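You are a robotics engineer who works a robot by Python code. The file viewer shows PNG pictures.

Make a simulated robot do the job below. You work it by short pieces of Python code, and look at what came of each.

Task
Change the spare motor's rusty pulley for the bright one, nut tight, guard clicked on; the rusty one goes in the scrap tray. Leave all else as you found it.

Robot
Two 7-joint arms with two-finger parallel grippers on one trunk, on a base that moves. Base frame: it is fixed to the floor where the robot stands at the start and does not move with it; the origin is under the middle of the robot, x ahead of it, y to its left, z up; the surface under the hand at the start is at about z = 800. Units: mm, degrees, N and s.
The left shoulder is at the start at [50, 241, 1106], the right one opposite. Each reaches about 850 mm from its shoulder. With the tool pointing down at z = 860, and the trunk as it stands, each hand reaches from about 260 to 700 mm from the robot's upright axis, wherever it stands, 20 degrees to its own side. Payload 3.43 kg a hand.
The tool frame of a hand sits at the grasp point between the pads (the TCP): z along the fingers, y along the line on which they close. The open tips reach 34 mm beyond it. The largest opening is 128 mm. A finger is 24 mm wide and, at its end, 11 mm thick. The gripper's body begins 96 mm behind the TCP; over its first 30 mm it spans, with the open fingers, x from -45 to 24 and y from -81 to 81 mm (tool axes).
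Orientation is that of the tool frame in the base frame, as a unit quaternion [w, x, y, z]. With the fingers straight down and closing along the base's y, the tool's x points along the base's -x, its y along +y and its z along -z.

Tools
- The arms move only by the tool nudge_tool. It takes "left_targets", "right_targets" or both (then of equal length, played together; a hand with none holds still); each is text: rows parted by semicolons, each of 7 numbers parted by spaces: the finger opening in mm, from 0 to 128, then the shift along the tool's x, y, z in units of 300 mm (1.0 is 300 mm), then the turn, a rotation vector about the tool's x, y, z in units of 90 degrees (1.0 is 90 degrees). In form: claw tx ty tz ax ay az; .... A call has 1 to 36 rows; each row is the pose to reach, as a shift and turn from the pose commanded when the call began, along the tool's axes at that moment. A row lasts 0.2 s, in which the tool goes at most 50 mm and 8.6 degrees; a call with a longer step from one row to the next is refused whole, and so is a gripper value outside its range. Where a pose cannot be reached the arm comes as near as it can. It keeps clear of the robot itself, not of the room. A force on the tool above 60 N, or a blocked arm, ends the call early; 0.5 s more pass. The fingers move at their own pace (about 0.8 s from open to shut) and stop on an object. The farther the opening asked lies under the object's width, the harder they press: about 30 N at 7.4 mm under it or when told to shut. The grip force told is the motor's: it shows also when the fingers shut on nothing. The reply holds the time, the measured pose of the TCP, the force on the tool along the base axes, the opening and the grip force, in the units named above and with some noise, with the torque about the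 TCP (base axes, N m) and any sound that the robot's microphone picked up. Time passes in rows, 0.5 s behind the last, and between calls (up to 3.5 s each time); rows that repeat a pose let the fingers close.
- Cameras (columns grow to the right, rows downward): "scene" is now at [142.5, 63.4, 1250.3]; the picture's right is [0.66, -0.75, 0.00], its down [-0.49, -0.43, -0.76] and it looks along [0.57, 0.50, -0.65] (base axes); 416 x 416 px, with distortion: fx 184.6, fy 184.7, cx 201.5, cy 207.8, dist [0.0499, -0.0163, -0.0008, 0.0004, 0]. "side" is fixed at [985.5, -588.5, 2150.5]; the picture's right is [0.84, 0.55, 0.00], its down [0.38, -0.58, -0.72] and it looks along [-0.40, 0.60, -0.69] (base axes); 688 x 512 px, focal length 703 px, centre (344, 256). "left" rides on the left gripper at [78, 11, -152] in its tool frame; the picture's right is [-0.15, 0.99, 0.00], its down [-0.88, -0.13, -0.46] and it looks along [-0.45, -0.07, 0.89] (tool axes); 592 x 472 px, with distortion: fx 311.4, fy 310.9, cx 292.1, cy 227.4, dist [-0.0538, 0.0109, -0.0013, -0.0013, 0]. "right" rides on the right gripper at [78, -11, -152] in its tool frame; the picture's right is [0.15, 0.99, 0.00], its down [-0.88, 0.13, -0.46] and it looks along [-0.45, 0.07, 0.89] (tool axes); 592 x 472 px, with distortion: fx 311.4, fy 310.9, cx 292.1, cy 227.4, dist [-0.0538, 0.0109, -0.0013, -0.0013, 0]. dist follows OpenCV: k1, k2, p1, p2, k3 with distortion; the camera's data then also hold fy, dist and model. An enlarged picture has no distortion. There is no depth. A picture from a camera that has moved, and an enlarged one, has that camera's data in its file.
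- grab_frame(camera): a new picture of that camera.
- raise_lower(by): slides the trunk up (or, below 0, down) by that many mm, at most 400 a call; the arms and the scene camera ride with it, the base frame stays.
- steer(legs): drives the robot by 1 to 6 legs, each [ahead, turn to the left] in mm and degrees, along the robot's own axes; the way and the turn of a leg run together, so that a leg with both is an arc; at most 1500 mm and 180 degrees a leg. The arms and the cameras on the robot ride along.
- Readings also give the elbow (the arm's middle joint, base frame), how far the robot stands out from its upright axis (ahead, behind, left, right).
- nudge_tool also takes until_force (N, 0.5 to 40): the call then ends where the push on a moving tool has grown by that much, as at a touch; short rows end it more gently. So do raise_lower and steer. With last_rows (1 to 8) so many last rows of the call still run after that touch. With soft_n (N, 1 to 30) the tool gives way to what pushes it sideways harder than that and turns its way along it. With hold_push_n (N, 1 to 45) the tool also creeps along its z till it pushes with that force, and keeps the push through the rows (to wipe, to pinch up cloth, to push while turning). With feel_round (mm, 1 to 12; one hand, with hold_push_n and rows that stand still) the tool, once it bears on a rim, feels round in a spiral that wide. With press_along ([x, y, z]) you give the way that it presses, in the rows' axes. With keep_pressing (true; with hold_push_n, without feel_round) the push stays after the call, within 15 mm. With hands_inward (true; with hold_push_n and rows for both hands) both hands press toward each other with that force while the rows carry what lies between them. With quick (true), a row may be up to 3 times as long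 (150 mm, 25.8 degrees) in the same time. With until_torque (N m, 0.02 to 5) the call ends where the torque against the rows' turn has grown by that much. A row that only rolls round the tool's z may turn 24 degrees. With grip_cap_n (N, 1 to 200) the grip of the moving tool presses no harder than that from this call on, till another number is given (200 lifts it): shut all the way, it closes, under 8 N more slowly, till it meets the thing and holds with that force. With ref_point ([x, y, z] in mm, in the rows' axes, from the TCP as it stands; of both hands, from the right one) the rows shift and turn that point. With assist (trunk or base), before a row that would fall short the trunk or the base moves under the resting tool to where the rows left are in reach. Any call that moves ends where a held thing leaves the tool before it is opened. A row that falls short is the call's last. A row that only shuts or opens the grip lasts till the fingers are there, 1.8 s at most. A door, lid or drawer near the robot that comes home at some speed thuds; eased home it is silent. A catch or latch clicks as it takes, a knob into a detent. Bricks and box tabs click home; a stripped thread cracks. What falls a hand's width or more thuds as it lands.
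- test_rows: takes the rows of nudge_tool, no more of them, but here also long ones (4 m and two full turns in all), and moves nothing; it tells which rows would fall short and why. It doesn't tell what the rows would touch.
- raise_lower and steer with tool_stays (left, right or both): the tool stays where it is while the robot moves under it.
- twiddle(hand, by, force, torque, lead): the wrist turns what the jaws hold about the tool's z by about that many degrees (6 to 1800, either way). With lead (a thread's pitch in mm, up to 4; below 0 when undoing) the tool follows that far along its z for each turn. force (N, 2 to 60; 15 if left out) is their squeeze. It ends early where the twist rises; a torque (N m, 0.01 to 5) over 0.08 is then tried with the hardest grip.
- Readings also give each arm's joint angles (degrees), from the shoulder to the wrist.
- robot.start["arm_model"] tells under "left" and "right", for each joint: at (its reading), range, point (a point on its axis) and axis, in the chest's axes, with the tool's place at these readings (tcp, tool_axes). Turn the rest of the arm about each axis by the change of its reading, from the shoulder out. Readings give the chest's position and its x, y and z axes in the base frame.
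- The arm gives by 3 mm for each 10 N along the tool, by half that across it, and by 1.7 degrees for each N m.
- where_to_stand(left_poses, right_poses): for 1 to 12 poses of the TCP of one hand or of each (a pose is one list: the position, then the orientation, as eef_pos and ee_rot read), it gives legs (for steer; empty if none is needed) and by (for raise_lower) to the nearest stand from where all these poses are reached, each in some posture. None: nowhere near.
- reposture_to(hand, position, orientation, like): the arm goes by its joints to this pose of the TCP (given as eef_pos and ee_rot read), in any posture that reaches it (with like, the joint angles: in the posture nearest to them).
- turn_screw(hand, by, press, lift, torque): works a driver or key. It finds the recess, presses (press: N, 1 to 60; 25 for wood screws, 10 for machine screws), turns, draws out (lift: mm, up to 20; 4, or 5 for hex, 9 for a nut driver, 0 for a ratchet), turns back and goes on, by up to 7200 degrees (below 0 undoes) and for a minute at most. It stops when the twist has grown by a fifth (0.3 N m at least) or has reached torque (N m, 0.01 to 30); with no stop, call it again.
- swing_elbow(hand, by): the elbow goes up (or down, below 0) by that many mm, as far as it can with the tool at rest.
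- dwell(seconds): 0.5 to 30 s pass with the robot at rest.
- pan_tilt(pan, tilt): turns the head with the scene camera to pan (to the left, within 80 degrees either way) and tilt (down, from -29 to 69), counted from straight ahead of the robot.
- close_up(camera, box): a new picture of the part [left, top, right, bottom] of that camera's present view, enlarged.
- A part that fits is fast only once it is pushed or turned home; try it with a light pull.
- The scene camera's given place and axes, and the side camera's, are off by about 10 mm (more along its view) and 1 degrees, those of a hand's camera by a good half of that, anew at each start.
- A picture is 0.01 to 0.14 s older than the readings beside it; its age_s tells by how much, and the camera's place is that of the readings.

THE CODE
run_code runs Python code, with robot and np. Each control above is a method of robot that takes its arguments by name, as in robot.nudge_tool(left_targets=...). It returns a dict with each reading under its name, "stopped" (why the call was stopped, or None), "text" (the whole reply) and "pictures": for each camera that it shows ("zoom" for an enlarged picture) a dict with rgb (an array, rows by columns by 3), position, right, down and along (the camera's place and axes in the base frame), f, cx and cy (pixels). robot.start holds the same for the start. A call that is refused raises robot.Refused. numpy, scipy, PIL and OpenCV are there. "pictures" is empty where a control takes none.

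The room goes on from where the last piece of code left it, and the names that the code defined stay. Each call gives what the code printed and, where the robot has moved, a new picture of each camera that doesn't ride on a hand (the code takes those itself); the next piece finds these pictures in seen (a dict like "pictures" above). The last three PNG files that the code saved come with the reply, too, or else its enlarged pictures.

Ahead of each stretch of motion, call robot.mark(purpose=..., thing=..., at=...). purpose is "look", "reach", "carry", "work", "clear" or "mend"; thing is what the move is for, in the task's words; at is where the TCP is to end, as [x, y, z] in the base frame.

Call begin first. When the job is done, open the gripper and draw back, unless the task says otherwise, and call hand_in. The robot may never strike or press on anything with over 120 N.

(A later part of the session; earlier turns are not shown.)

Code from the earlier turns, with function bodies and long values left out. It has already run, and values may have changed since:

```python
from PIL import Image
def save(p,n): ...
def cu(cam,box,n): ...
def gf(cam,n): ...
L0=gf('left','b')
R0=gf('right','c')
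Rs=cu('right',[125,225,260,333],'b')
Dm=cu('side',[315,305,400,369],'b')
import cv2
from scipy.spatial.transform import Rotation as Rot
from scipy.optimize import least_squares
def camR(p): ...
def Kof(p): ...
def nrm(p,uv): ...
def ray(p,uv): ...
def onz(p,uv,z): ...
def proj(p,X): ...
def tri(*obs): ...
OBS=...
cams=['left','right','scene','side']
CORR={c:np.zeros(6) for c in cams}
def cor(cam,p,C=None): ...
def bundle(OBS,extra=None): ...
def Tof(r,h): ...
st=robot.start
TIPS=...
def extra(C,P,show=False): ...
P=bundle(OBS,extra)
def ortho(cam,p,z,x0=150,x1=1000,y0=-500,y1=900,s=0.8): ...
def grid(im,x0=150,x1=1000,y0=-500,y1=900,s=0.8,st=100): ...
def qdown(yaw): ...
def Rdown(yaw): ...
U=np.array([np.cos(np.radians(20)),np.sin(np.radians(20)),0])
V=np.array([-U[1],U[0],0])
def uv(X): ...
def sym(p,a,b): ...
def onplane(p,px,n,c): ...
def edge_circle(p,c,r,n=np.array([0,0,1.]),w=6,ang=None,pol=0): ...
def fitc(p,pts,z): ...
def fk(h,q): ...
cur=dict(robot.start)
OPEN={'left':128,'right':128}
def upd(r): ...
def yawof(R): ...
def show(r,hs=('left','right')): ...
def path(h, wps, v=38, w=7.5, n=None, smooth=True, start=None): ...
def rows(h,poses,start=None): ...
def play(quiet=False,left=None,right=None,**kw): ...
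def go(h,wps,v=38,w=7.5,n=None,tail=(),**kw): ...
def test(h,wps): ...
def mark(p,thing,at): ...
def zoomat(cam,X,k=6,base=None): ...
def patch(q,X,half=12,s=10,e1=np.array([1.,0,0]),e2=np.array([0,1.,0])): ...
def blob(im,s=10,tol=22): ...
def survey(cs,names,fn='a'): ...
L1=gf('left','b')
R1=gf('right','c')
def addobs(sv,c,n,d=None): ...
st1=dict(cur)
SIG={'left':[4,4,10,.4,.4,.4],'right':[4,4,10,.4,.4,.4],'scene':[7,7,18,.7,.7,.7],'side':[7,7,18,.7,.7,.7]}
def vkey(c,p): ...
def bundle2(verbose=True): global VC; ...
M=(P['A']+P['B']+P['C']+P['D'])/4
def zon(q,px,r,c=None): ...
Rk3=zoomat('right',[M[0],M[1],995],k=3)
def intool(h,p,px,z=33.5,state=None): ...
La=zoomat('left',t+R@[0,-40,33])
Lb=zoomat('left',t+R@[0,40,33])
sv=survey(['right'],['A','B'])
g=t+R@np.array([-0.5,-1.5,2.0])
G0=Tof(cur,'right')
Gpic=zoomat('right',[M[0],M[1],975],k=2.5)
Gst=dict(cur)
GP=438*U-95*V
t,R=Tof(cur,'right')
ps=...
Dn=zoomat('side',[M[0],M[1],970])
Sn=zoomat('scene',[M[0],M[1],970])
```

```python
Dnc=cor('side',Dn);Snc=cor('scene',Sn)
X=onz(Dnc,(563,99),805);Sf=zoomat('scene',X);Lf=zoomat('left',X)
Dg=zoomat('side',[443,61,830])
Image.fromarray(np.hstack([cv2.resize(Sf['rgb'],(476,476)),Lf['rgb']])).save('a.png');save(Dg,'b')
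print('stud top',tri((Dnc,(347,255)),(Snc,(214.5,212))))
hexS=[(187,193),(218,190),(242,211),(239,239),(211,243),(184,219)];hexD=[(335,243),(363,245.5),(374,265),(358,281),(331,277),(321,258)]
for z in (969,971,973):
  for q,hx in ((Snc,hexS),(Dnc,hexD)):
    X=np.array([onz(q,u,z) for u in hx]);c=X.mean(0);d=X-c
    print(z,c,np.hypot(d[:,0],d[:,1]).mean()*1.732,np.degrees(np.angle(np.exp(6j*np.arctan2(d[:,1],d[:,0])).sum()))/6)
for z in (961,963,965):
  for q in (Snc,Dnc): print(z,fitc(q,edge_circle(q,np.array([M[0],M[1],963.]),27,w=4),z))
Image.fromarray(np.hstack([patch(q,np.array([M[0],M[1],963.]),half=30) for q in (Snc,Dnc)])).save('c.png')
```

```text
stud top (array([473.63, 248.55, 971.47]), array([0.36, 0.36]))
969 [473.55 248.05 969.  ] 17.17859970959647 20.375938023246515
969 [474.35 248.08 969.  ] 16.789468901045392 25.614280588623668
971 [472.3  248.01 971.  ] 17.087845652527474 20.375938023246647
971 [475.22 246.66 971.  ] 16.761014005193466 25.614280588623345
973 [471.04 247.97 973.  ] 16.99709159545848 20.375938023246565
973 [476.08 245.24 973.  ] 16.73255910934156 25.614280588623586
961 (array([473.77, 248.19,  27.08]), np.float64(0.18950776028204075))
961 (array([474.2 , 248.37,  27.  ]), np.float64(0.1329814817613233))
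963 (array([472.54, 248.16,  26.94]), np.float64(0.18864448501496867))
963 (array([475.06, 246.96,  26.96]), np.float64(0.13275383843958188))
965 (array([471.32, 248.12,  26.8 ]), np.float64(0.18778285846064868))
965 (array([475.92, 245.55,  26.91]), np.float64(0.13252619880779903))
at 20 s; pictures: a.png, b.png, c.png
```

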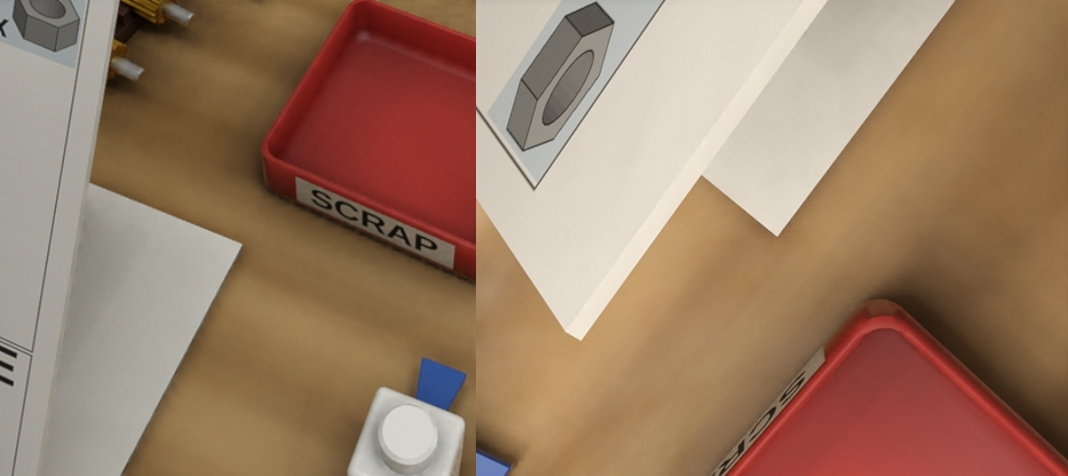

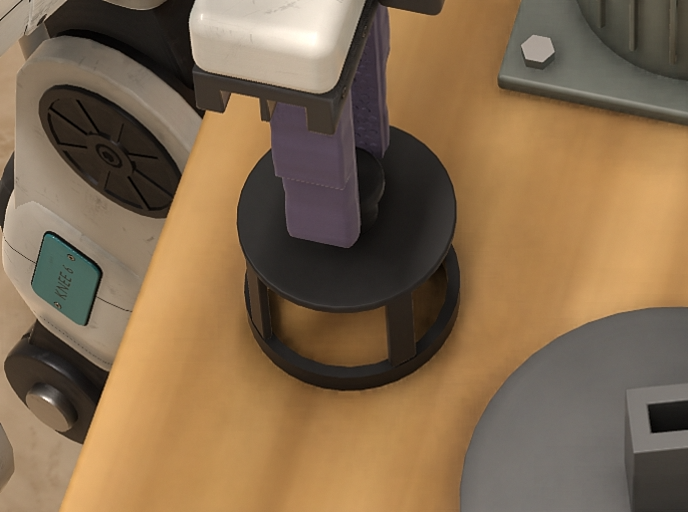

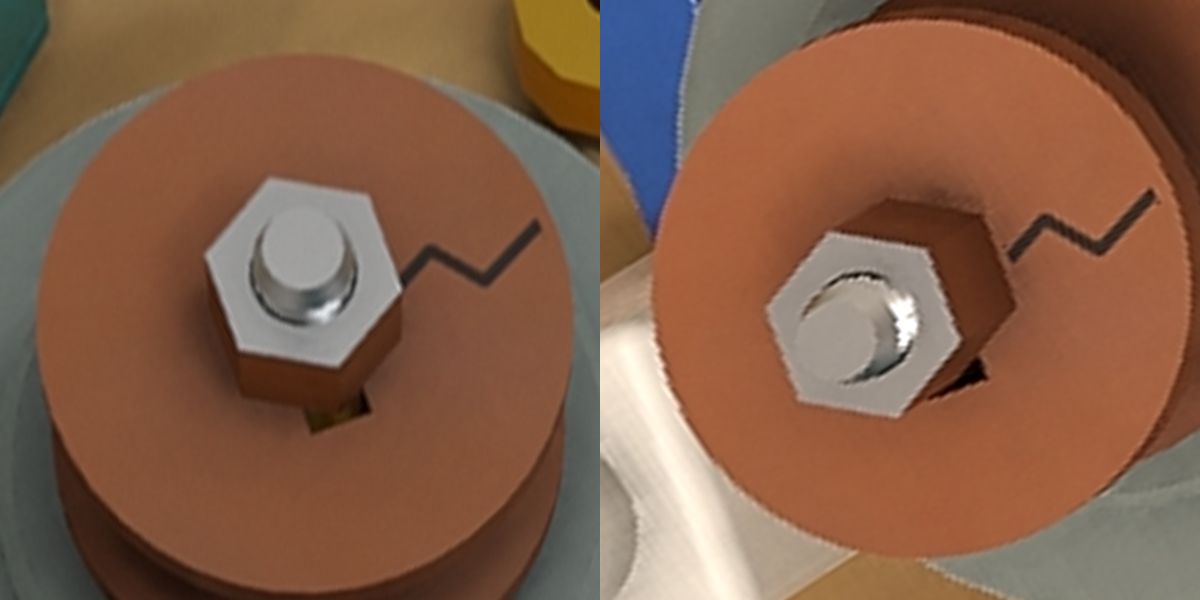

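```python
print(tri((cor('scene',Sf),(242*416/476,244*416/476)),(cor('left',Lf),(301,236)),(Dnc,(563.5,97))))
Dgc=cor('side',Dg)
zd=983.7-(1024.6-904.5)
c,_=fitc(Dgc,edge_circle(Dgc,np.array([443,62,zd]),38.8,w=10),zd);print(c)
print(zon(Dgc,(352,390),39,np.array([c[0],c[1],0])))
q=cor('side',Dm);c0,_=fitc(q,edge_circle(q,np.array([M[0],M[1],983.7]),38.8,w=10),983.7);print(c0,zon(q,(335,445),39,np.array([c0[0],c0[1],0])))
Gp2=zoomat('right',[443,61,855],k=2.5)
for p,s in ((Gpic,Gst),(Gp2,cur)):
    t,R=Tof(s,'right');q=cor('right',p);z=t[2]-40.7
    c,e=fitc(q,edge_circle(q,np.array([t[0],t[1],z]),38.8,w=10),z);print(c[:2]-t[:2],c[2],e)
```

```text
(array([431.47, 493.53, 804.36]), array([1.32, 1.07, 0.34]))
[445.78  59.6   38.75]
[468.7   28.04 810.35]
[474.49 247.86  38.73] [495.95 215.29 929.71]
[-0.42  0.29] 39.05942969783097 0.1346735258335201
[-0.51 -1.94] 37.947010038182455 0.12201477189690735
at 20 s; pictures: 135_zoom.png
```

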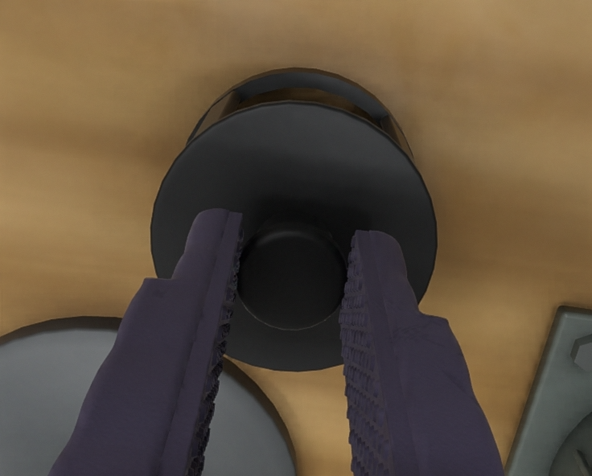

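```python
t,R=Tof(cur,'right');GT=(t.copy(),R.copy())
MR=np.array([474.8,246.6,0])
mark('reach','nut',MR+[0,0,1003])
ps=[(t,R,42)]+path('right',[(t+[0,0,35],None,42),(t+[3,15,110],Rdown(8),36),(MR+[-5,-35,1035],Rdown(-32),30),(MR+[0,0,1020],Rdown(-40),30),(MR+[0,0,1003],None,30)],v=34)
r=play(right=ps)
Rn=zoomat('right',MR+[0,0,965],k=4);save(Rn,'a');save(zoomat('side',MR+[0,0,970]),'b');save(zoomat('scene',MR+[0,0,970]),'c')
q=cor('right',Rn)
for z in (959,961,963): print(z,fitc(q,edge_circle(q,MR+[0,0,961],27,w=14),z))
```

```text
right [ 476.   246.5 1002.5] yaw -40.3 z [-0.002, 0.001, -1.0] F [0.5, 0.9, -0.5] T [-0.03, -0.02, 0.01] w 30.1 0.1 q [102.3, 0.4, -99.2, 91.0, -77.7, 80.8, -49.5] elb [457.4, -49.6, 1281.5]
t: 23.3 | right joints allow a turn about the tool's z of: [240.0, -120.0] | robot x, y, heading: [99.7, 161.6, 1.5] | stands out: [441.0, 280.0, 556.0, 293.0] | chest position: [97.1, 163.0, 1220.6]
959 (array([474.51, 247.12,  27.3 ]), np.float64(0.0459875241787806))
961 (array([473.86, 247.54,  27.01]), np.float64(0.04556393635414224))
963 (array([473.21, 247.96,  26.73]), np.float64(0.04514000175660016))
at 23 s; pictures: scene, side, a.png, b.png, c.png
```

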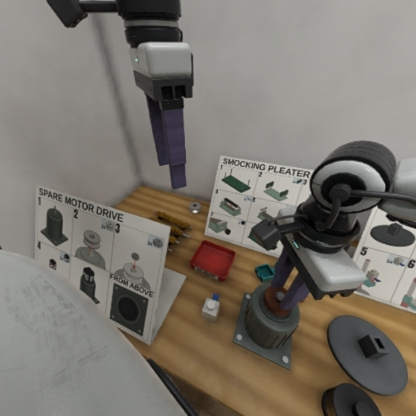

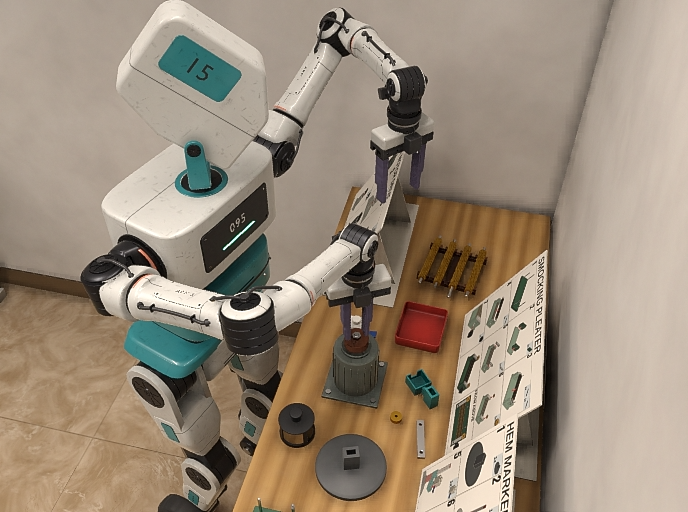

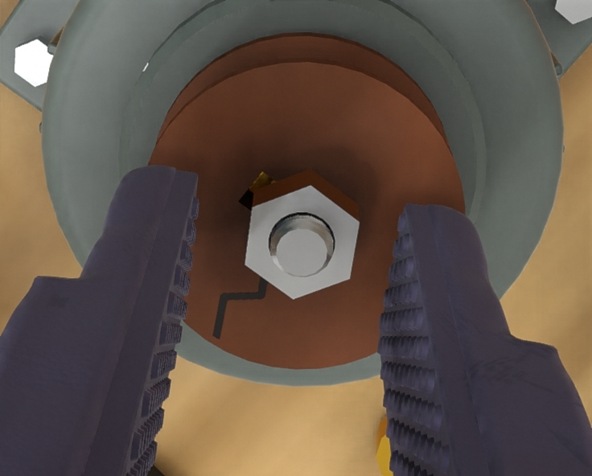

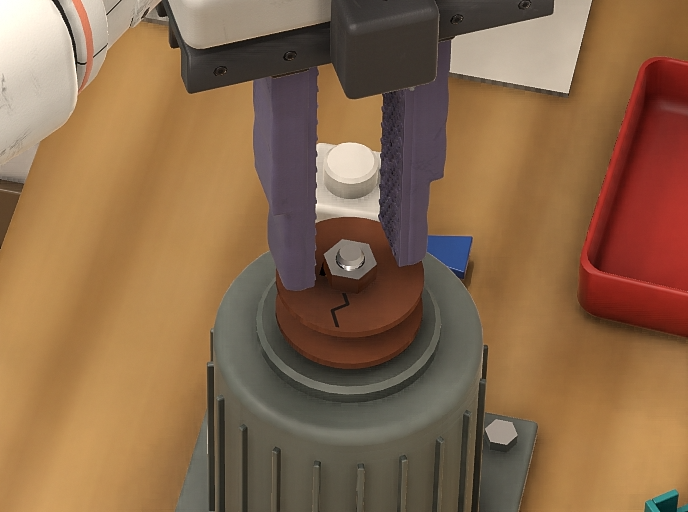

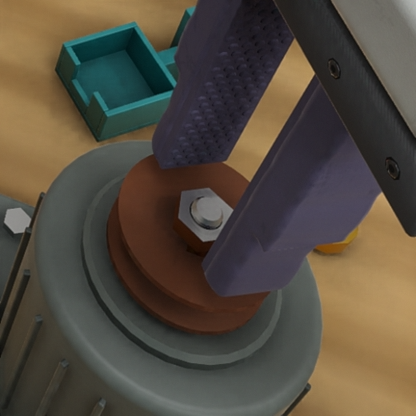

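```python
print(intool('right',Rn,(197,173)),intool('right',Rn,(404,205)),intool('right',Rn,(302,242),1002.5-969))
t,R=Tof(cur,'right');g=np.array([474.1,247.3,996.5]);R=Rdown(-40)
mark('reach','nut',g)
r=play(right=[(g,R,30),(g,R,27),(g,R,0),(g,R,0)])
Ng=zoomat('right',MR+[0,0,965],k=4);Ngst=dict(cur);save(Ng,'a')
t,R=Tof(cur,'right')
mark('work','nut',t)
r=go('right',[(t,Rdown(-20),0)],w=2,until_torque=0.3)
save(zoomat('right',MR+[0,0,965],k=4),'b');save(zoomat('side',MR+[0,0,970]),'c')
```

```text
[ 11.32 -18.29  33.5 ] [10.96 14.5  33.5 ] [ 2.36 -0.46 33.5 ]
right [475.  248.6 998.8] yaw -39.9 z [0.005, 0.007, -1.0] F [2.6, 3.8, -0.5] T [0.12, -0.09, 0.0] w 16.0 30.1 q [101.8, 0.3, -99.6, 91.3, -78.5, 80.0, -49.4] elb [457.0, -47.4, 1278.9]
t: 24.8 | right joints allow a turn about the tool's z of: [230.0, -120.0] | robot x, y, heading: [99.7, 161.6, 1.5] | stands out: [441.0, 280.0, 557.0, 292.0] | chest position: [97.5, 163.5, 1220.6]
right [475.3 247.9 999.7] yaw -20.6 z [0.0, 0.0, -1.0] F [0.7, 3.1, 3.7] T [0.09, -0.05, -0.28] w 9.2 30.1 q [100.8, 0.1, -98.4, 90.6, -79.2, 81.8, -68.8] elb [461.0, -50.5, 1275.5]
t: 28.7 | right joints allow a turn about the tool's z of: [250.0, -100.0] | robot x, y, heading: [99.7, 161.6, 1.5] | stands out: [428.0, 280.0, 557.0, 292.0] | chest position: [97.1, 163.3, 1220.6]
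at 29 s; pictures: scene, side, a.png, b.png, c.png
```

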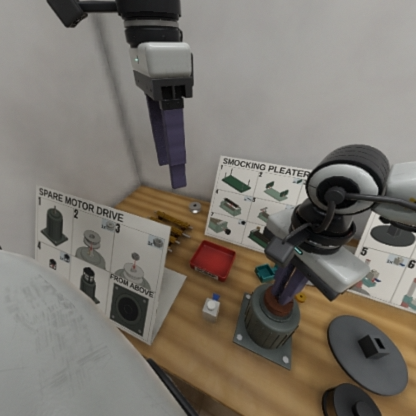

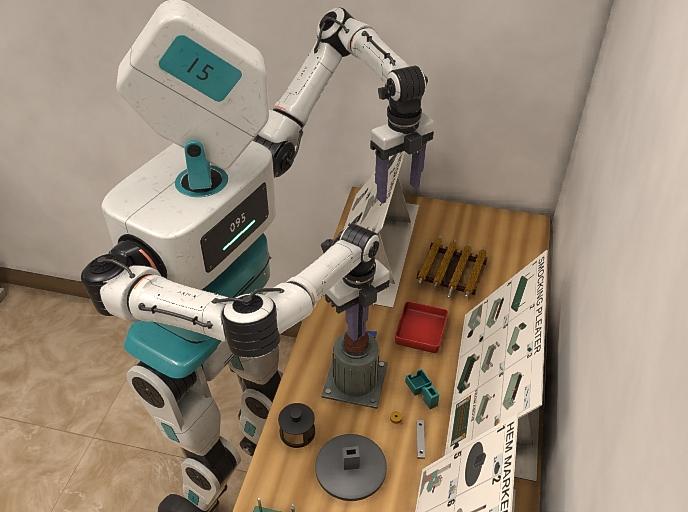

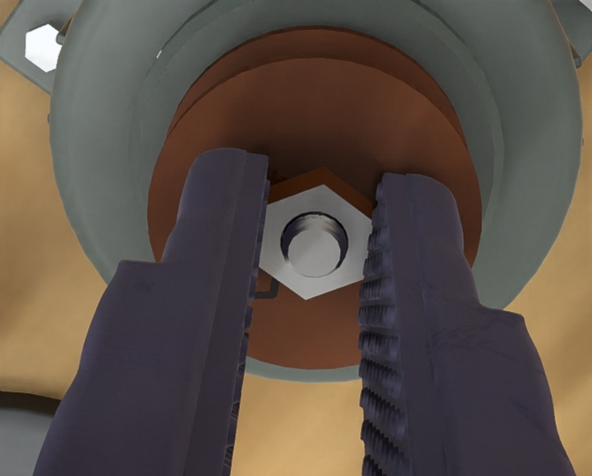

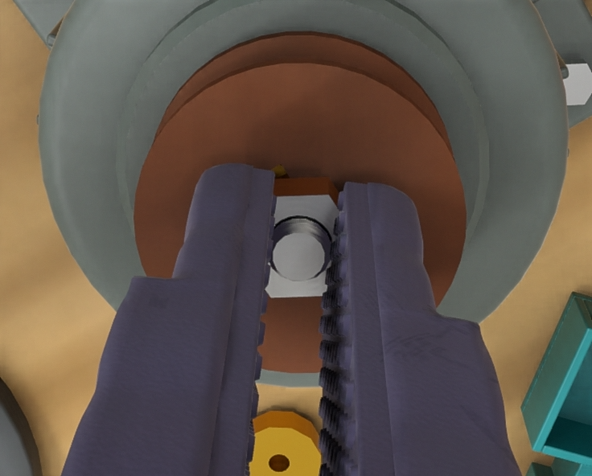

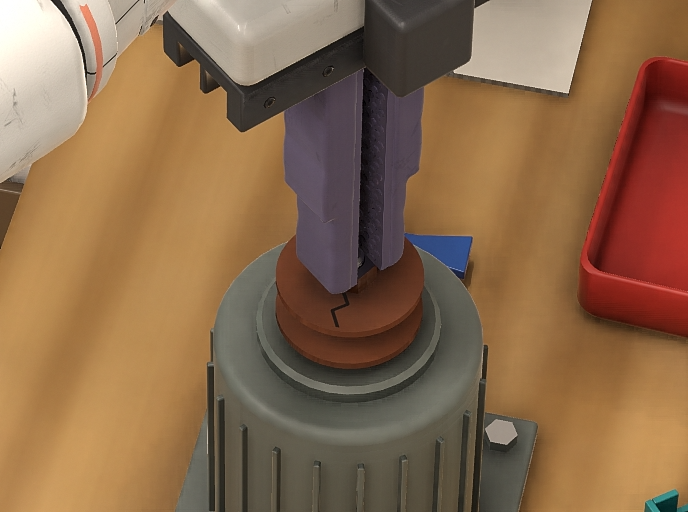

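```python
t,R=Tof(cur,'right');g=np.array([475.4,248.6,999.7])
mark('mend','nut',[475.3,248.3,993])
r=play(right=[(t,R,28),(g,Rdown(-30),28),(g,Rdown(-40.5),28)])
t,R=Tof(cur,'right')
r=go('right',[(t-[0,0,11],None,28)],v=2,until_force=3)
Rn=zoomat('right',MR+[0,0,965],k=4);save(Rn,'a');save(zoomat('side',MR+[0,0,970]),'b')
q=cor('right',Rn)
for z in (959,961,963): print(z,fitc(q,edge_circle(q,MR+[0,0,961],27,w=14),z))
```

```text
right [474.9 247.  997.9] yaw -40.1 z [-0.009, -0.007, -1.0] F [-0.4, 0.9, -0.6] T [-0.01, -0.01, 0.03] w 28.1 0.0 q [101.3, -0.2, -99.3, 90.4, -78.2, 81.1, -49.6] elb [458.4, -47.4, 1276.7]
t: 30.6 | right joints allow a turn about the tool's z of: [230.0, -120.0] | robot x, y, heading: [99.7, 161.6, 1.5] | stands out: [441.0, 280.0, 557.0, 292.0] | chest position: [97.2, 163.2, 1220.6]
right [473.6 249.3 991.2] yaw -40.0 z [-0.005, -0.009, -1.0] F [-0.8, -0.4, -0.2] T [0.03, -0.05, 0.02] w 28.1 0.1 q [100.7, -0.3, -99.8, 90.4, -78.8, 80.6, -49.7] elb [463.3, -48.4, 1272.6]
t: 32.5 | right joints allow a turn about the tool's z of: [230.0, -120.0] | robot x, y, heading: [99.7, 161.6, 1.5] | stands out: [441.0, 280.0, 557.0, 292.0] | chest position: [97.1, 163.0, 1220.5] | stopped in row 7 (right hand): the force on the tool changed by as much as was asked; the commanded pose now lies on the row's line, as far along as the tool got
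959 (array([473.24, 246.42,  27.08]), np.float64(0.7525631482521113))
961 (array([472.56, 246.92,  26.77]), np.float64(0.7354871255429778))
963 (array([473.06, 249.22,  26.64]), np.float64(0.3766250513833711))
at 32 s; pictures: scene, side, a.png, b.png
```

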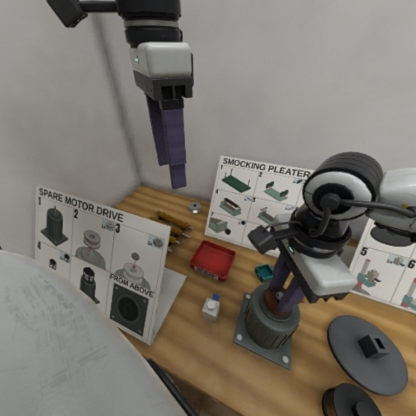

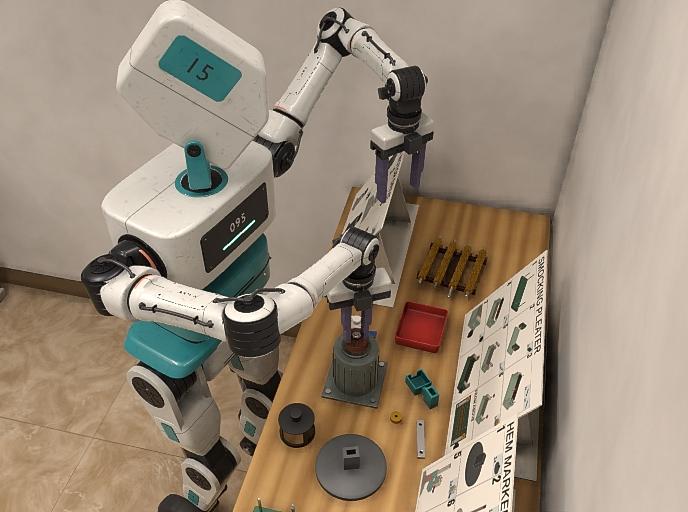

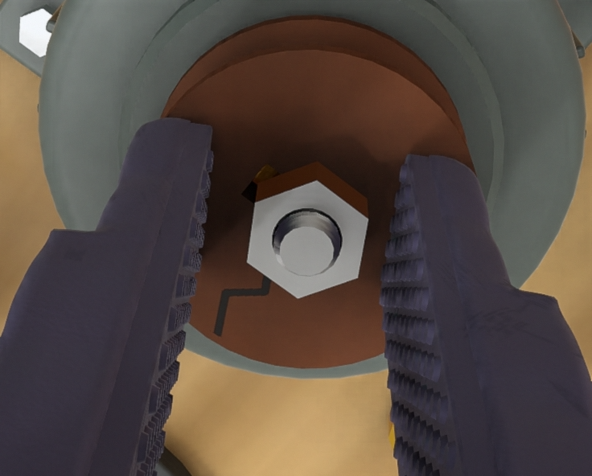

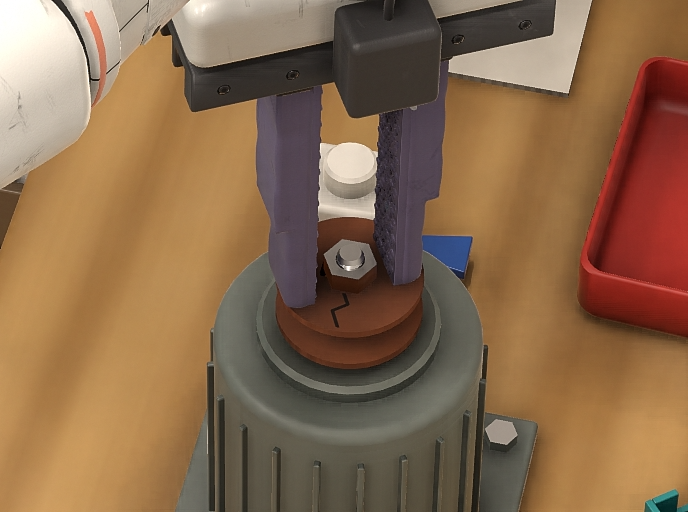

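```python
g=np.array([475.5,249.4,991.6]);R=Rdown(-40)
mark('work','nut',g)
r=play(right=[(g,R,28),(g,R,0),(g,R,0)])
Ng=zoomat('right',MR+[0,0,965],k=4);Ngst=dict(cur);save(Ng,'a')
t,R=Tof(cur,'right')
def rz(a): return Rot.from_euler('z',a,degrees=True).as_matrix()
r=go('right',[(t,R@rz(-14),0)],w=2,until_torque=0.9)
save(zoomat('right',MR+[0,0,965],k=4),'b');save(zoomat('side',MR+[0,0,970]),'c')
```

```text
right [477.3 248.7 991.4] yaw -39.9 z [-0.003, -0.001, -1.0] F [-0.4, 0.9, -0.9] T [0.05, -0.04, 0.03] w 16.2 29.9 q [100.7, 0.0, -99.9, 90.7, -79.3, 80.2, -49.6] elb [455.1, -48.0, 1275.7]
t: 33.3 | right joints allow a turn about the tool's z of: [230.0, -120.0] | robot x, y, heading: [99.7, 161.6, 1.5] | stands out: [442.0, 280.0, 557.0, 293.0] | chest position: [97.1, 163.1, 1220.6]
right [477.3 248.7 991.4] yaw -26.6 z [0.0, 0.002, -1.0] F [0.9, 0.3, 0.5] T [0.02, -0.03, -0.34] w 17.8 30.5 q [100.0, 0.1, -99.1, 90.6, -79.9, 81.0, -62.9] elb [460.9, -49.7, 1268.6]
t: 35.6 | right joints allow a turn about the tool's z of: [250.0, -110.0] | robot x, y, heading: [99.7, 161.6, 1.5] | stands out: [433.0, 280.0, 557.0, 292.0] | chest position: [97.2, 163.1, 1220.6]
at 36 s; pictures: scene, side, a.png, b.png, c.png
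```

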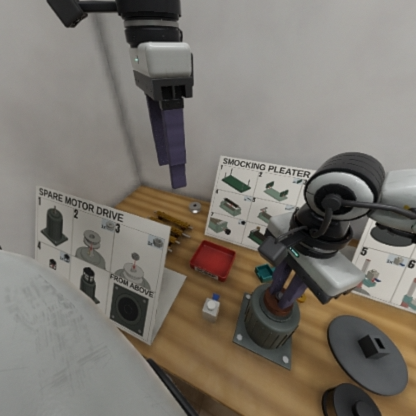

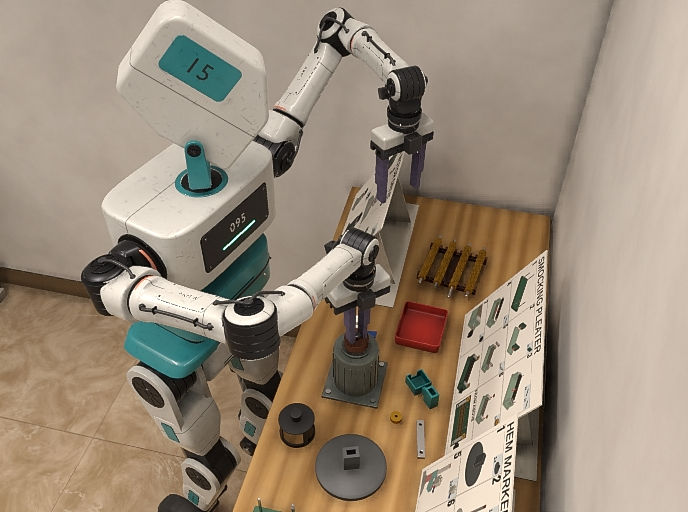

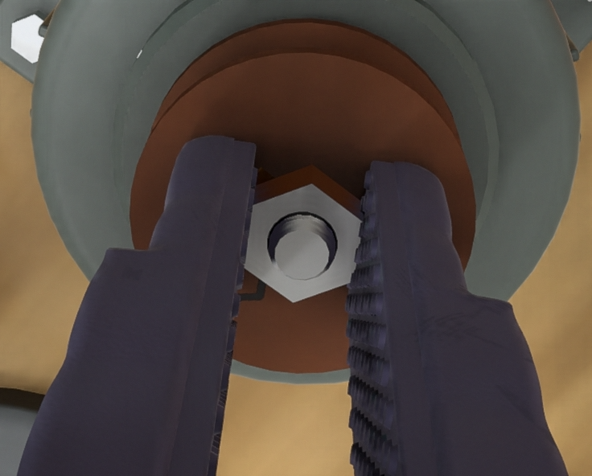

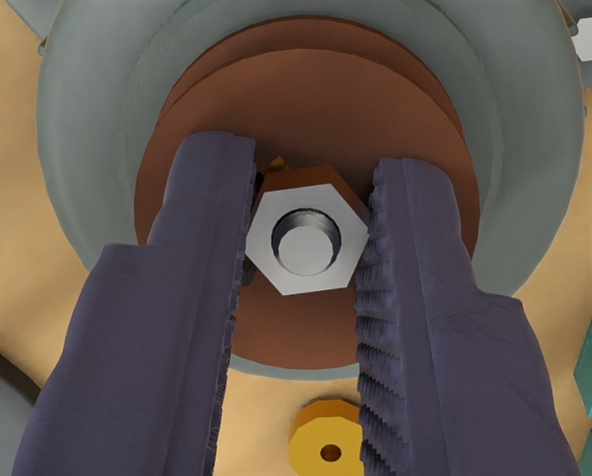

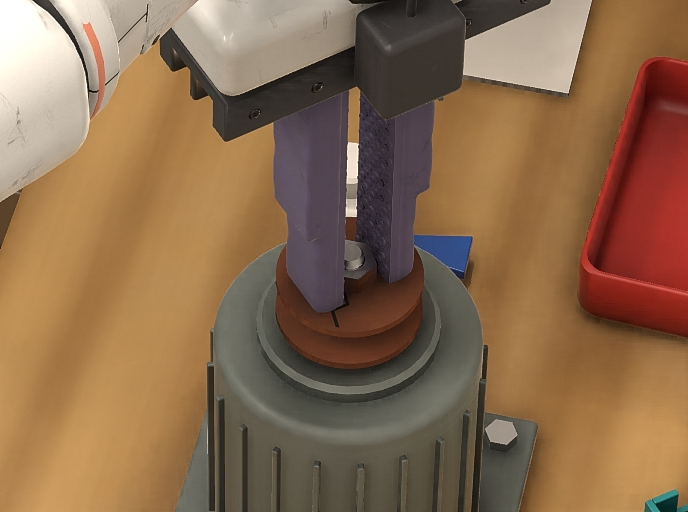

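```python
import inspect
def bundle3(zB=812.0):
    names=list(OBS); views=sorted({vkey(c,p) for n in names for c,p,u in OBS[n] if c!='side'})
    ob=[(cams.index(c),views.index(vkey(c,p)) if c!='side' else -1,j,np.array(p['position'],float),camR(p),nrm(p,u)[0]) for j,n in enumerate(names) for c,p,u in OBS[n]]
    nN=len(names);nV=len(views)
    def f(x):
        C=x[:24].reshape(4,6);X=x[24:24+3*nN].reshape(-1,3);Vv=np.vstack([x[24+3*nN:-3].reshape(-1,6),np.zeros(6)]);tp=x[-3:]
        r=[(C/np.array([SIG[c] for c in cams])).ravel(),(Vv[:-1]/[.6,.6,.6,.1,.1,.1]).ravel(),(tp-[11.7,65,33.7])/[.4,1.5,.6]]
        for ci,vi,j,o,R,d in ob:
            c=C[ci]+Vv[vi];dd=R@Rot.from_rotvec(np.radians(c[3:])).apply(d);dd/=np.linalg.norm(dd);v=X[j]-o-R@c[:3]
            r.append((v-dd*(v@dd))/(0.1+0.0003*np.linalg.norm(v)))
        Cd={c:C[i] for i,c in enumerate(cams)}
        for c,p,u,sx,y in TIPS:
            t,R=Tof(st,c);o,d=ray(cor(c,p,Cd),u);v=t+R@np.array([sx*tp[0],y/64*tp[1],tp[2]])-o;r.append((v-d*(v@d))/0.8)
        Pn=dict(zip(names,X));r.append(np.array([Pn[k][2]-zB for k in 'ABCD'])/0.1)
        return np.concatenate(r)
    s=least_squares(f,np.r_[np.concatenate([CORR[c] for c in cams]),np.ravel([P[n] for n in names]),np.zeros(6*nV),11.7,64.5,33.7],x_scale='jac',max_nfev=8)
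    for i,c in enumerate(cams): CORR[c]=s.x[6*i:6*i+6];print(c,CORR[c])
    for j,n in enumerate(names): P[n]=s.x[24+3*j:27+3*j];print(n,P[n])
    print('cost',s.cost,'tips',s.x[-3:])
addobs(sv,'right','A');addobs(sv,'right','B')
bundle3();M=(P['A']+P['B']+P['C']+P['D'])/4;M[2]=0;print(M)
q=cor('right',Rs)
for n,u in [('ring',(94,279)),('jaw base',(452,205)),('tip1',(484,185)),('tip2',(505,210)),('h1',(370,213)),('h2',(377,245)),('h3',(150,257)),('h4',(153,282)),('yellow',(386,125))]:
    X=onz(q,u,806);print(n,X,uv(X))
print('block foot',uv(onz(q,(465,281),800)),uv(onz(q,(291,325),800)))
Image.fromarray(patch(q,615*U-380*V+[0,0,806],half=130,s=4,e1=U,e2=V)).save('a.png')
for h,p,s in [('right',Ng,Ngst),('right',Gpic,Gst),('right',R0,st),('right',R1,st1),('left',L0,st),('left',L1,st1)]:
    t,R=Tof(s,h);print(h,R.T@(p['position']-t),np.degrees(Rot.from_matrix(R.T@camR(p)).as_rotvec()))
```

```text
left [-0.7  -4.86 14.06 -0.23  0.26  0.47]
right [ 2.38 -0.81  5.75  0.25  0.17 -0.2 ]
scene [-7.84 10.38 18.86  0.55 -0.37 -0.06]
side [ 0.2   2.12 -0.73 -0.07  0.15 -0.4 ]
A [445.1  180.65 812.  ]
B [409.09 278.73 811.99]
C [507.31 314.69 812.01]
Y [608.97 208.44 813.31]
P [688.93 708.64 819.07]
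cap [402.62 364.15 858.88]
knob [ 475.6   248.15 1000.34]
D [543.19 216.54 812.  ]
cost 19.629256140997423 tips [11.67 65.42 33.62]
[476.17 247.65   0.  ]
ring [ 744.16 -229.42  806.  ] [ 620.81 -470.1   806.  ]
jaw base [675.09 -61.2  806.  ] [ 613.45 -288.4   806.  ]
tip1 [661.61 -47.16 806.  ] [ 605.58 -270.6   806.  ]
tip2 [674.24 -36.45 806.  ] [ 621.11 -264.86  806.  ]
h1 [685.39 -99.   806.  ] [ 610.2  -327.44  806.  ]
h2 [703.52 -95.15 806.  ] [ 628.55 -330.02  806.  ]
h3 [ 726.77 -202.16  806.  ] [ 613.8  -438.54  806.  ]
h4 [ 741.77 -201.38  806.  ] [ 628.16 -442.93  806.  ]
yellow [635.54 -93.29 806.  ] [ 565.3  -305.03  806.  ]
block foot [ 661.82 -297.46  800.  ] [ 671.01 -390.13  800.  ]
right [  78.08  -13.22 -152.17] [-22.56 -19.28  79.9 ]
right [  77.8    -9.27 -153.15] [-22.36 -19.4   80.02]
right [  77.18  -10.55 -152.42] [-22.35 -19.29  79.82]
right [  77.98   -9.95 -152.52] [-22.35 -19.32  79.86]
left [  75.7   12.1 -153. ] [-20.22 -23.22  96.33]
left [  76.92   12.42 -153.66] [-20.04 -23.17  96.45]
at 36 s; pictures: a.png
```

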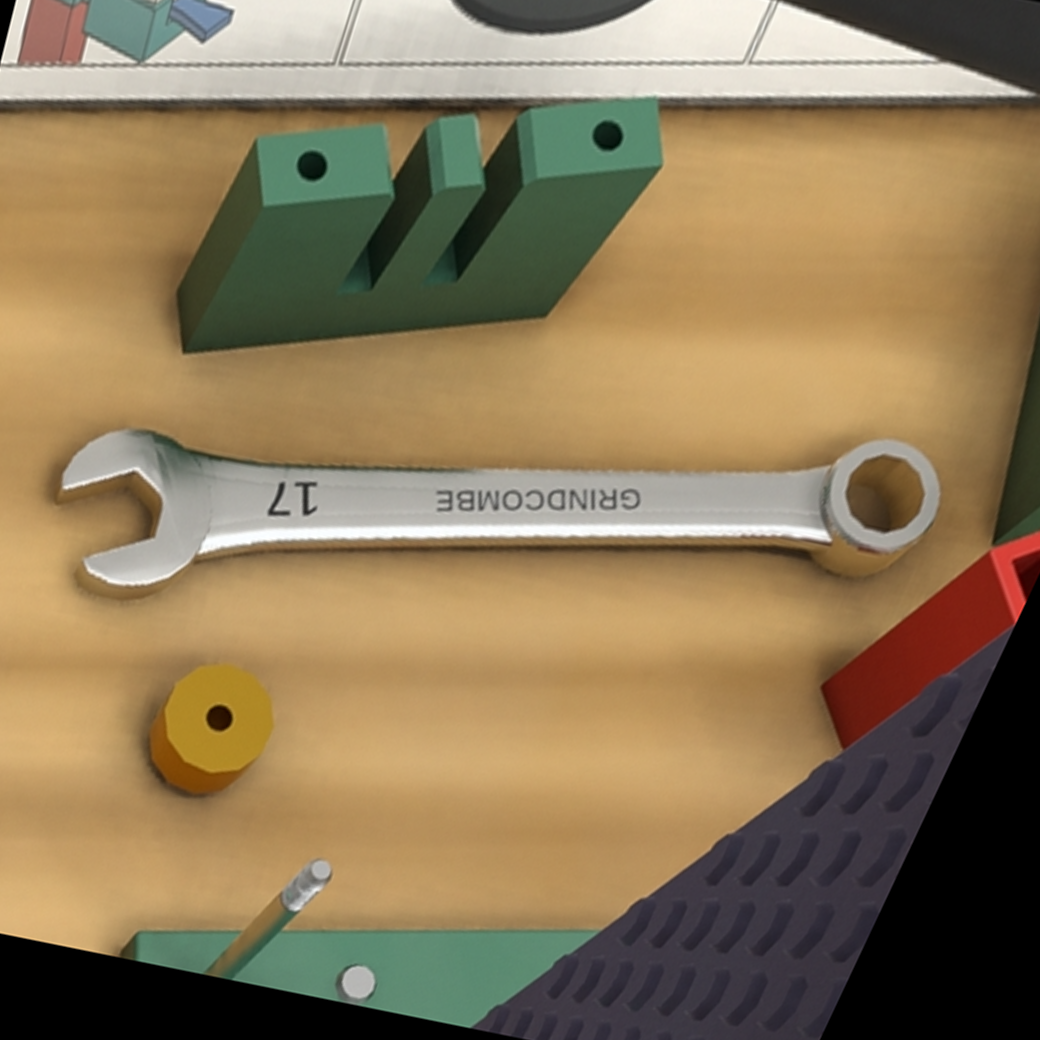

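```python
CT={'left':np.array([78,11,-152.]),'right':np.array([78,-11,-152.])}
CR={'right':Rot.from_rotvec(np.radians([-22.40,-19.32,79.90])).as_matrix(),'left':Rot.from_rotvec(np.radians([-20.13,-23.2,96.39])).as_matrix()}
def toolcam(h,p,T=None):
    t,R=T or (np.zeros(3),np.eye(3));q=dict(p);q['position']=t+R@CT[h];q['right'],q['down'],q['along']=(R@CR[h]).T;return cor(h,q)
def meas(h):
    p=robot.grab_frame(camera=h)['pictures'][h];t,R=Tof(cur,h);R2=camR(p)@CR[h].T
    Rm_=Rot.from_matrix([R,R2]).mean().as_matrix();return (t+p['position']-R2@CT[h])/2,Rm_
CMD={'left':meas('left'),'right':(np.array([476.3,248.3,991.5]),Rdown(-26))}
def play(quiet=False,left=None,right=None,**kw):
    hs=[(h,ps) for h,ps in (('left',left),('right',right)) if ps]
    r=upd(robot.nudge_tool(**{h+'_targets':rows(h,ps,CMD[h]) for h,ps in hs},**kw))
    for h,ps in hs:
        if r['stopped']:
            t,R=meas(h);pp=[CMD[h]+(OPEN[h],)]+list(ps);best=None
            for a,b in zip(pp[:-1],pp[1:]):
                for s in np.linspace(0,1,21):
                    p=a[0]+s*(b[0]-a[0]);RR=a[1]@Rot.from_rotvec(s*Rot.from_matrix(a[1].T@b[1]).as_rotvec()).as_matrix()
                    e=np.sum((p-t)**2)+(5*np.degrees(Rot.from_matrix(RR.T@R).magnitude()))**2
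                    if best is None or e<best[0]: best=(e,p,RR,b[2])
            CMD[h]=best[1:3];OPEN[h]=best[3]
        else: CMD[h]=(np.array(ps[-1][0],float),ps[-1][1]);OPEN[h]=ps[-1][2]
    if not quiet:
        show(r,[h for h,_ in hs])
        for h,_ in hs: print('  cmd',CMD[h][0],'%.1f'%yawof(CMD[h][1]))
    return r
def pth(h,wps,v=38,w=7.5,n=None,start=None): return path(h,wps,v,w,n,start=start or CMD[h])
def go(h,wps,v=38,w=7.5,n=None,tail=(),**kw):
    ps=pth(h,wps,v,w,n); ps+=[(ps[-1][0],ps[-1][1],o) for o in tail]
    return play(**{h:ps},**kw)
def sync(h,k=0.5):
    t,R=meas(h);t0,R0_=CMD[h];dr=Rot.from_matrix(R@R0_.T).as_rotvec();print('  sync',t-t0,np.degrees(dr))
    CMD[h]=(t0+k*(t-t0),Rot.from_rotvec(k*dr).as_matrix()@R0_)
Z=np.array([0,0,1.])
SP=616*U-370*V
test('right',[(SP+Z*900,Rdown(-70),None),(SP+Z*834,None,None)])
t,R=CMD['right']
mark('reach','spanner',SP+Z*835)
OPEN['right']=30
ps=[(t,R,30)]+pth('right',[(t+Z*28,None,30),(t+[40,-80,45],Rdown(-34),32),(SP-12*U+40*V+Z*960,Rdown(-68),32),(SP+Z*905,Rdown(-70),32),(SP+Z*858,None,32)],v=42)
r=play(right=ps);sync('right',.8)
Rs1=robot.close_up(camera='right',box=[150,0,450,240])['pictures']['zoom'];save(Rs1,'a');Rs2=gf('right','b')
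Image.fromarray(patch(toolcam('right',Rs1,CMD['right']),616*U-325*V+Z*806,half=80,s=6,e1=U,e2=V)).save('c.png')
```

```text
every row is in reach
right [ 707.1 -137.1  858.8] yaw -69.8 z [-0.002, 0.001, -1.0] F [0.1, -0.3, 0.2] T [-0.01, -0.02, -0.01] w 32.8 0.1 q [83.8, 31.4, -106.1, 49.8, -81.2, 71.8, -90.9] elb [431.7, -214.0, 1184.0]
t: 40.1 | right joints allow a turn about the tool's z of: [260.0, -80.0] | robot x, y, heading: [99.7, 161.6, 1.5] | stands out: [670.0, 280.0, 556.0, 450.0] | chest position: [97.1, 163.2, 1220.1]
  cmd [ 705.4 -137.   858. ] -70.0
  sync [ 1.95 -0.52 -0.29] [0.13 0.07 0.23]
at 40 s; pictures: scene, side, a.png, b.png, c.png
```

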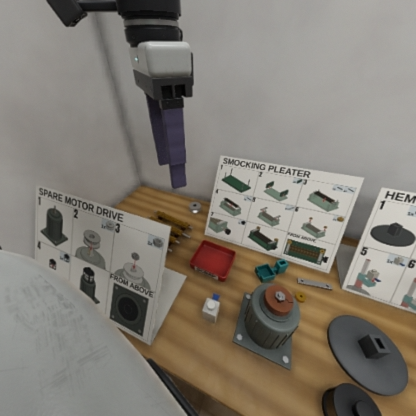

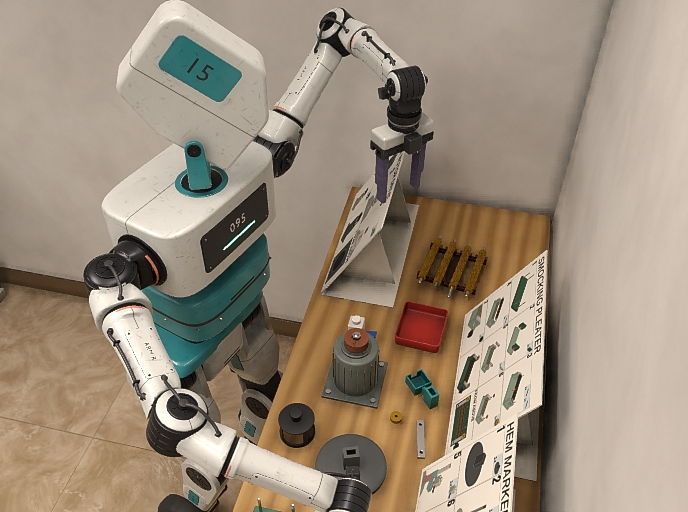

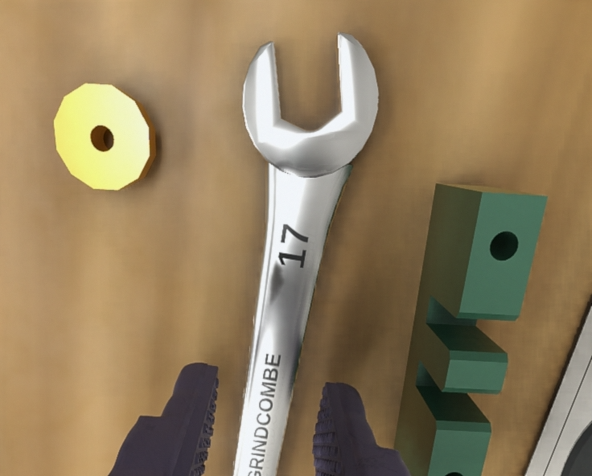

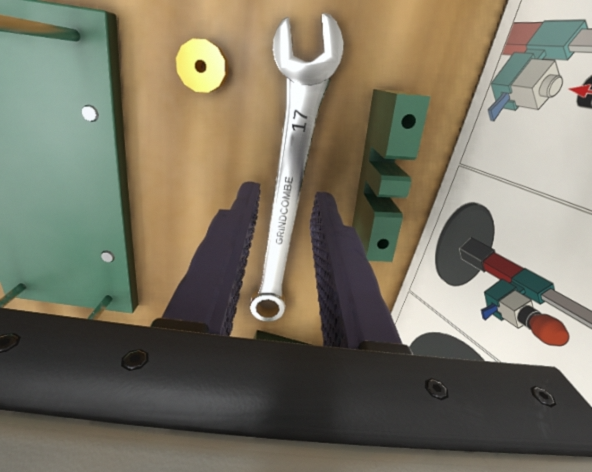

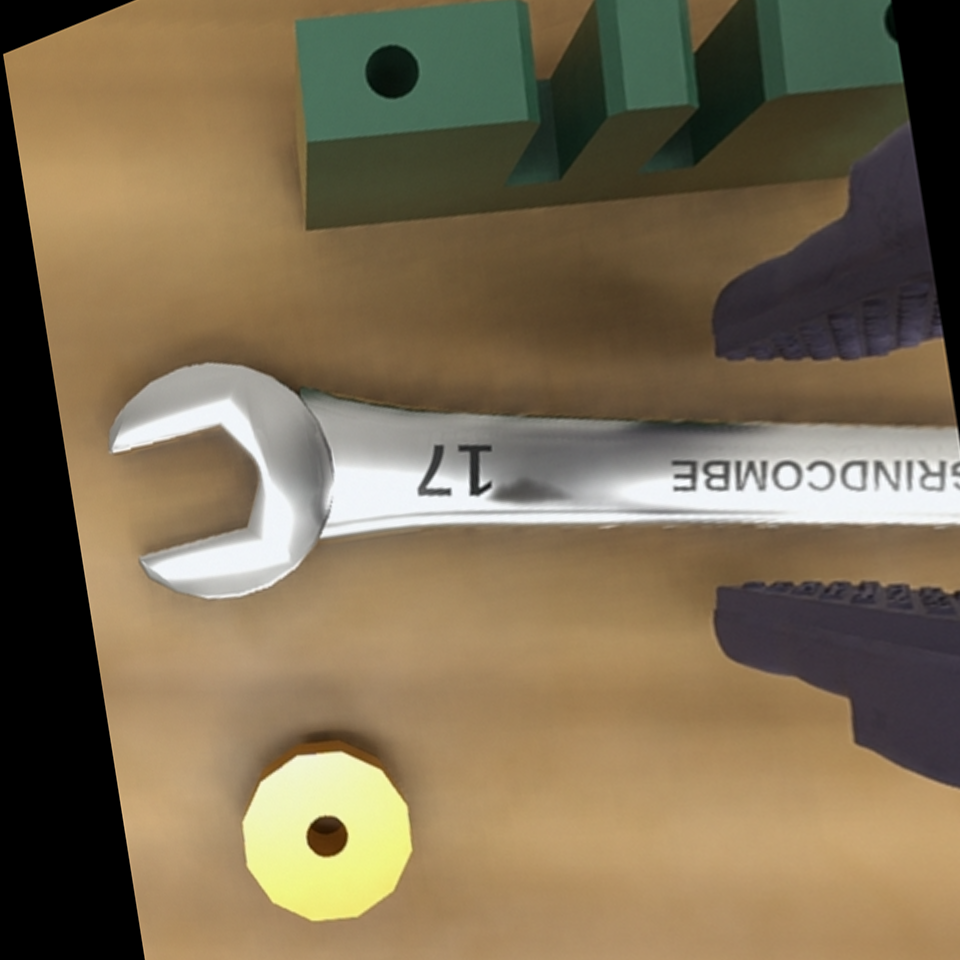

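```python
SP=617*U-370*V
mark('reach','spanner',SP+Z*834.5)
r=go('right',[(SP+Z*840,Rdown(-70.3),32),(SP+Z*830,None,32)],v=3,until_force=3)
t,R=CMD['right']
r=play(right=[(t+Z*0.3,R,0),(t+Z*0.3,R,0)]);SPT=CMD['right']
Rs3=gf('right','a');Rs4=robot.close_up(camera='right',box=[230,0,380,120])['pictures']['zoom'];save(Rs4,'b')
```

```text
right [ 707.3 -136.6  834.4] yaw -70.3 z [0.007, -0.005, -1.0] F [0.4, 0.3, -0.3] T [-0.01, 0.03, -0.04] w 32.8 0.0 q [81.3, 30.2, -106.3, 48.1, -81.9, 69.4, -90.5] elb [436.3, -209.7, 1172.9]
t: 42.9 | right joints allow a turn about the tool's z of: [260.0, -80.0] | robot x, y, heading: [99.7, 161.6, 1.5] | stands out: [668.0, 280.0, 556.0, 444.0] | chest position: [97.1, 163.1, 1220.0] | stopped in row 11 (right hand): the force on the tool changed by as much as was asked; the commanded pose now lies on the row's line, as far along as the tool got
  cmd [ 706.34 -136.66  834.17] -70.3
right [ 707.2 -136.8  834.4] yaw -70.3 z [0.004, -0.005, -1.0] F [0.0, 0.3, -0.2] T [-0.08, -0.02, -0.01] w 17.2 30.8 q [81.3, 30.2, -106.3, 48.1, -81.9, 69.5, -90.5] elb [436.3, -209.7, 1172.9]
t: 43.8 | right joints allow a turn about the tool's z of: [260.0, -80.0] | robot x, y, heading: [99.7, 161.6, 1.5] | stands out: [668.0, 280.0, 556.0, 444.0] | chest position: [97.1, 163.1, 1220.1]
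  cmd [ 706.34 -136.66  834.47] -70.3
at 44 s; pictures: scene, side, a.png, b.png
```

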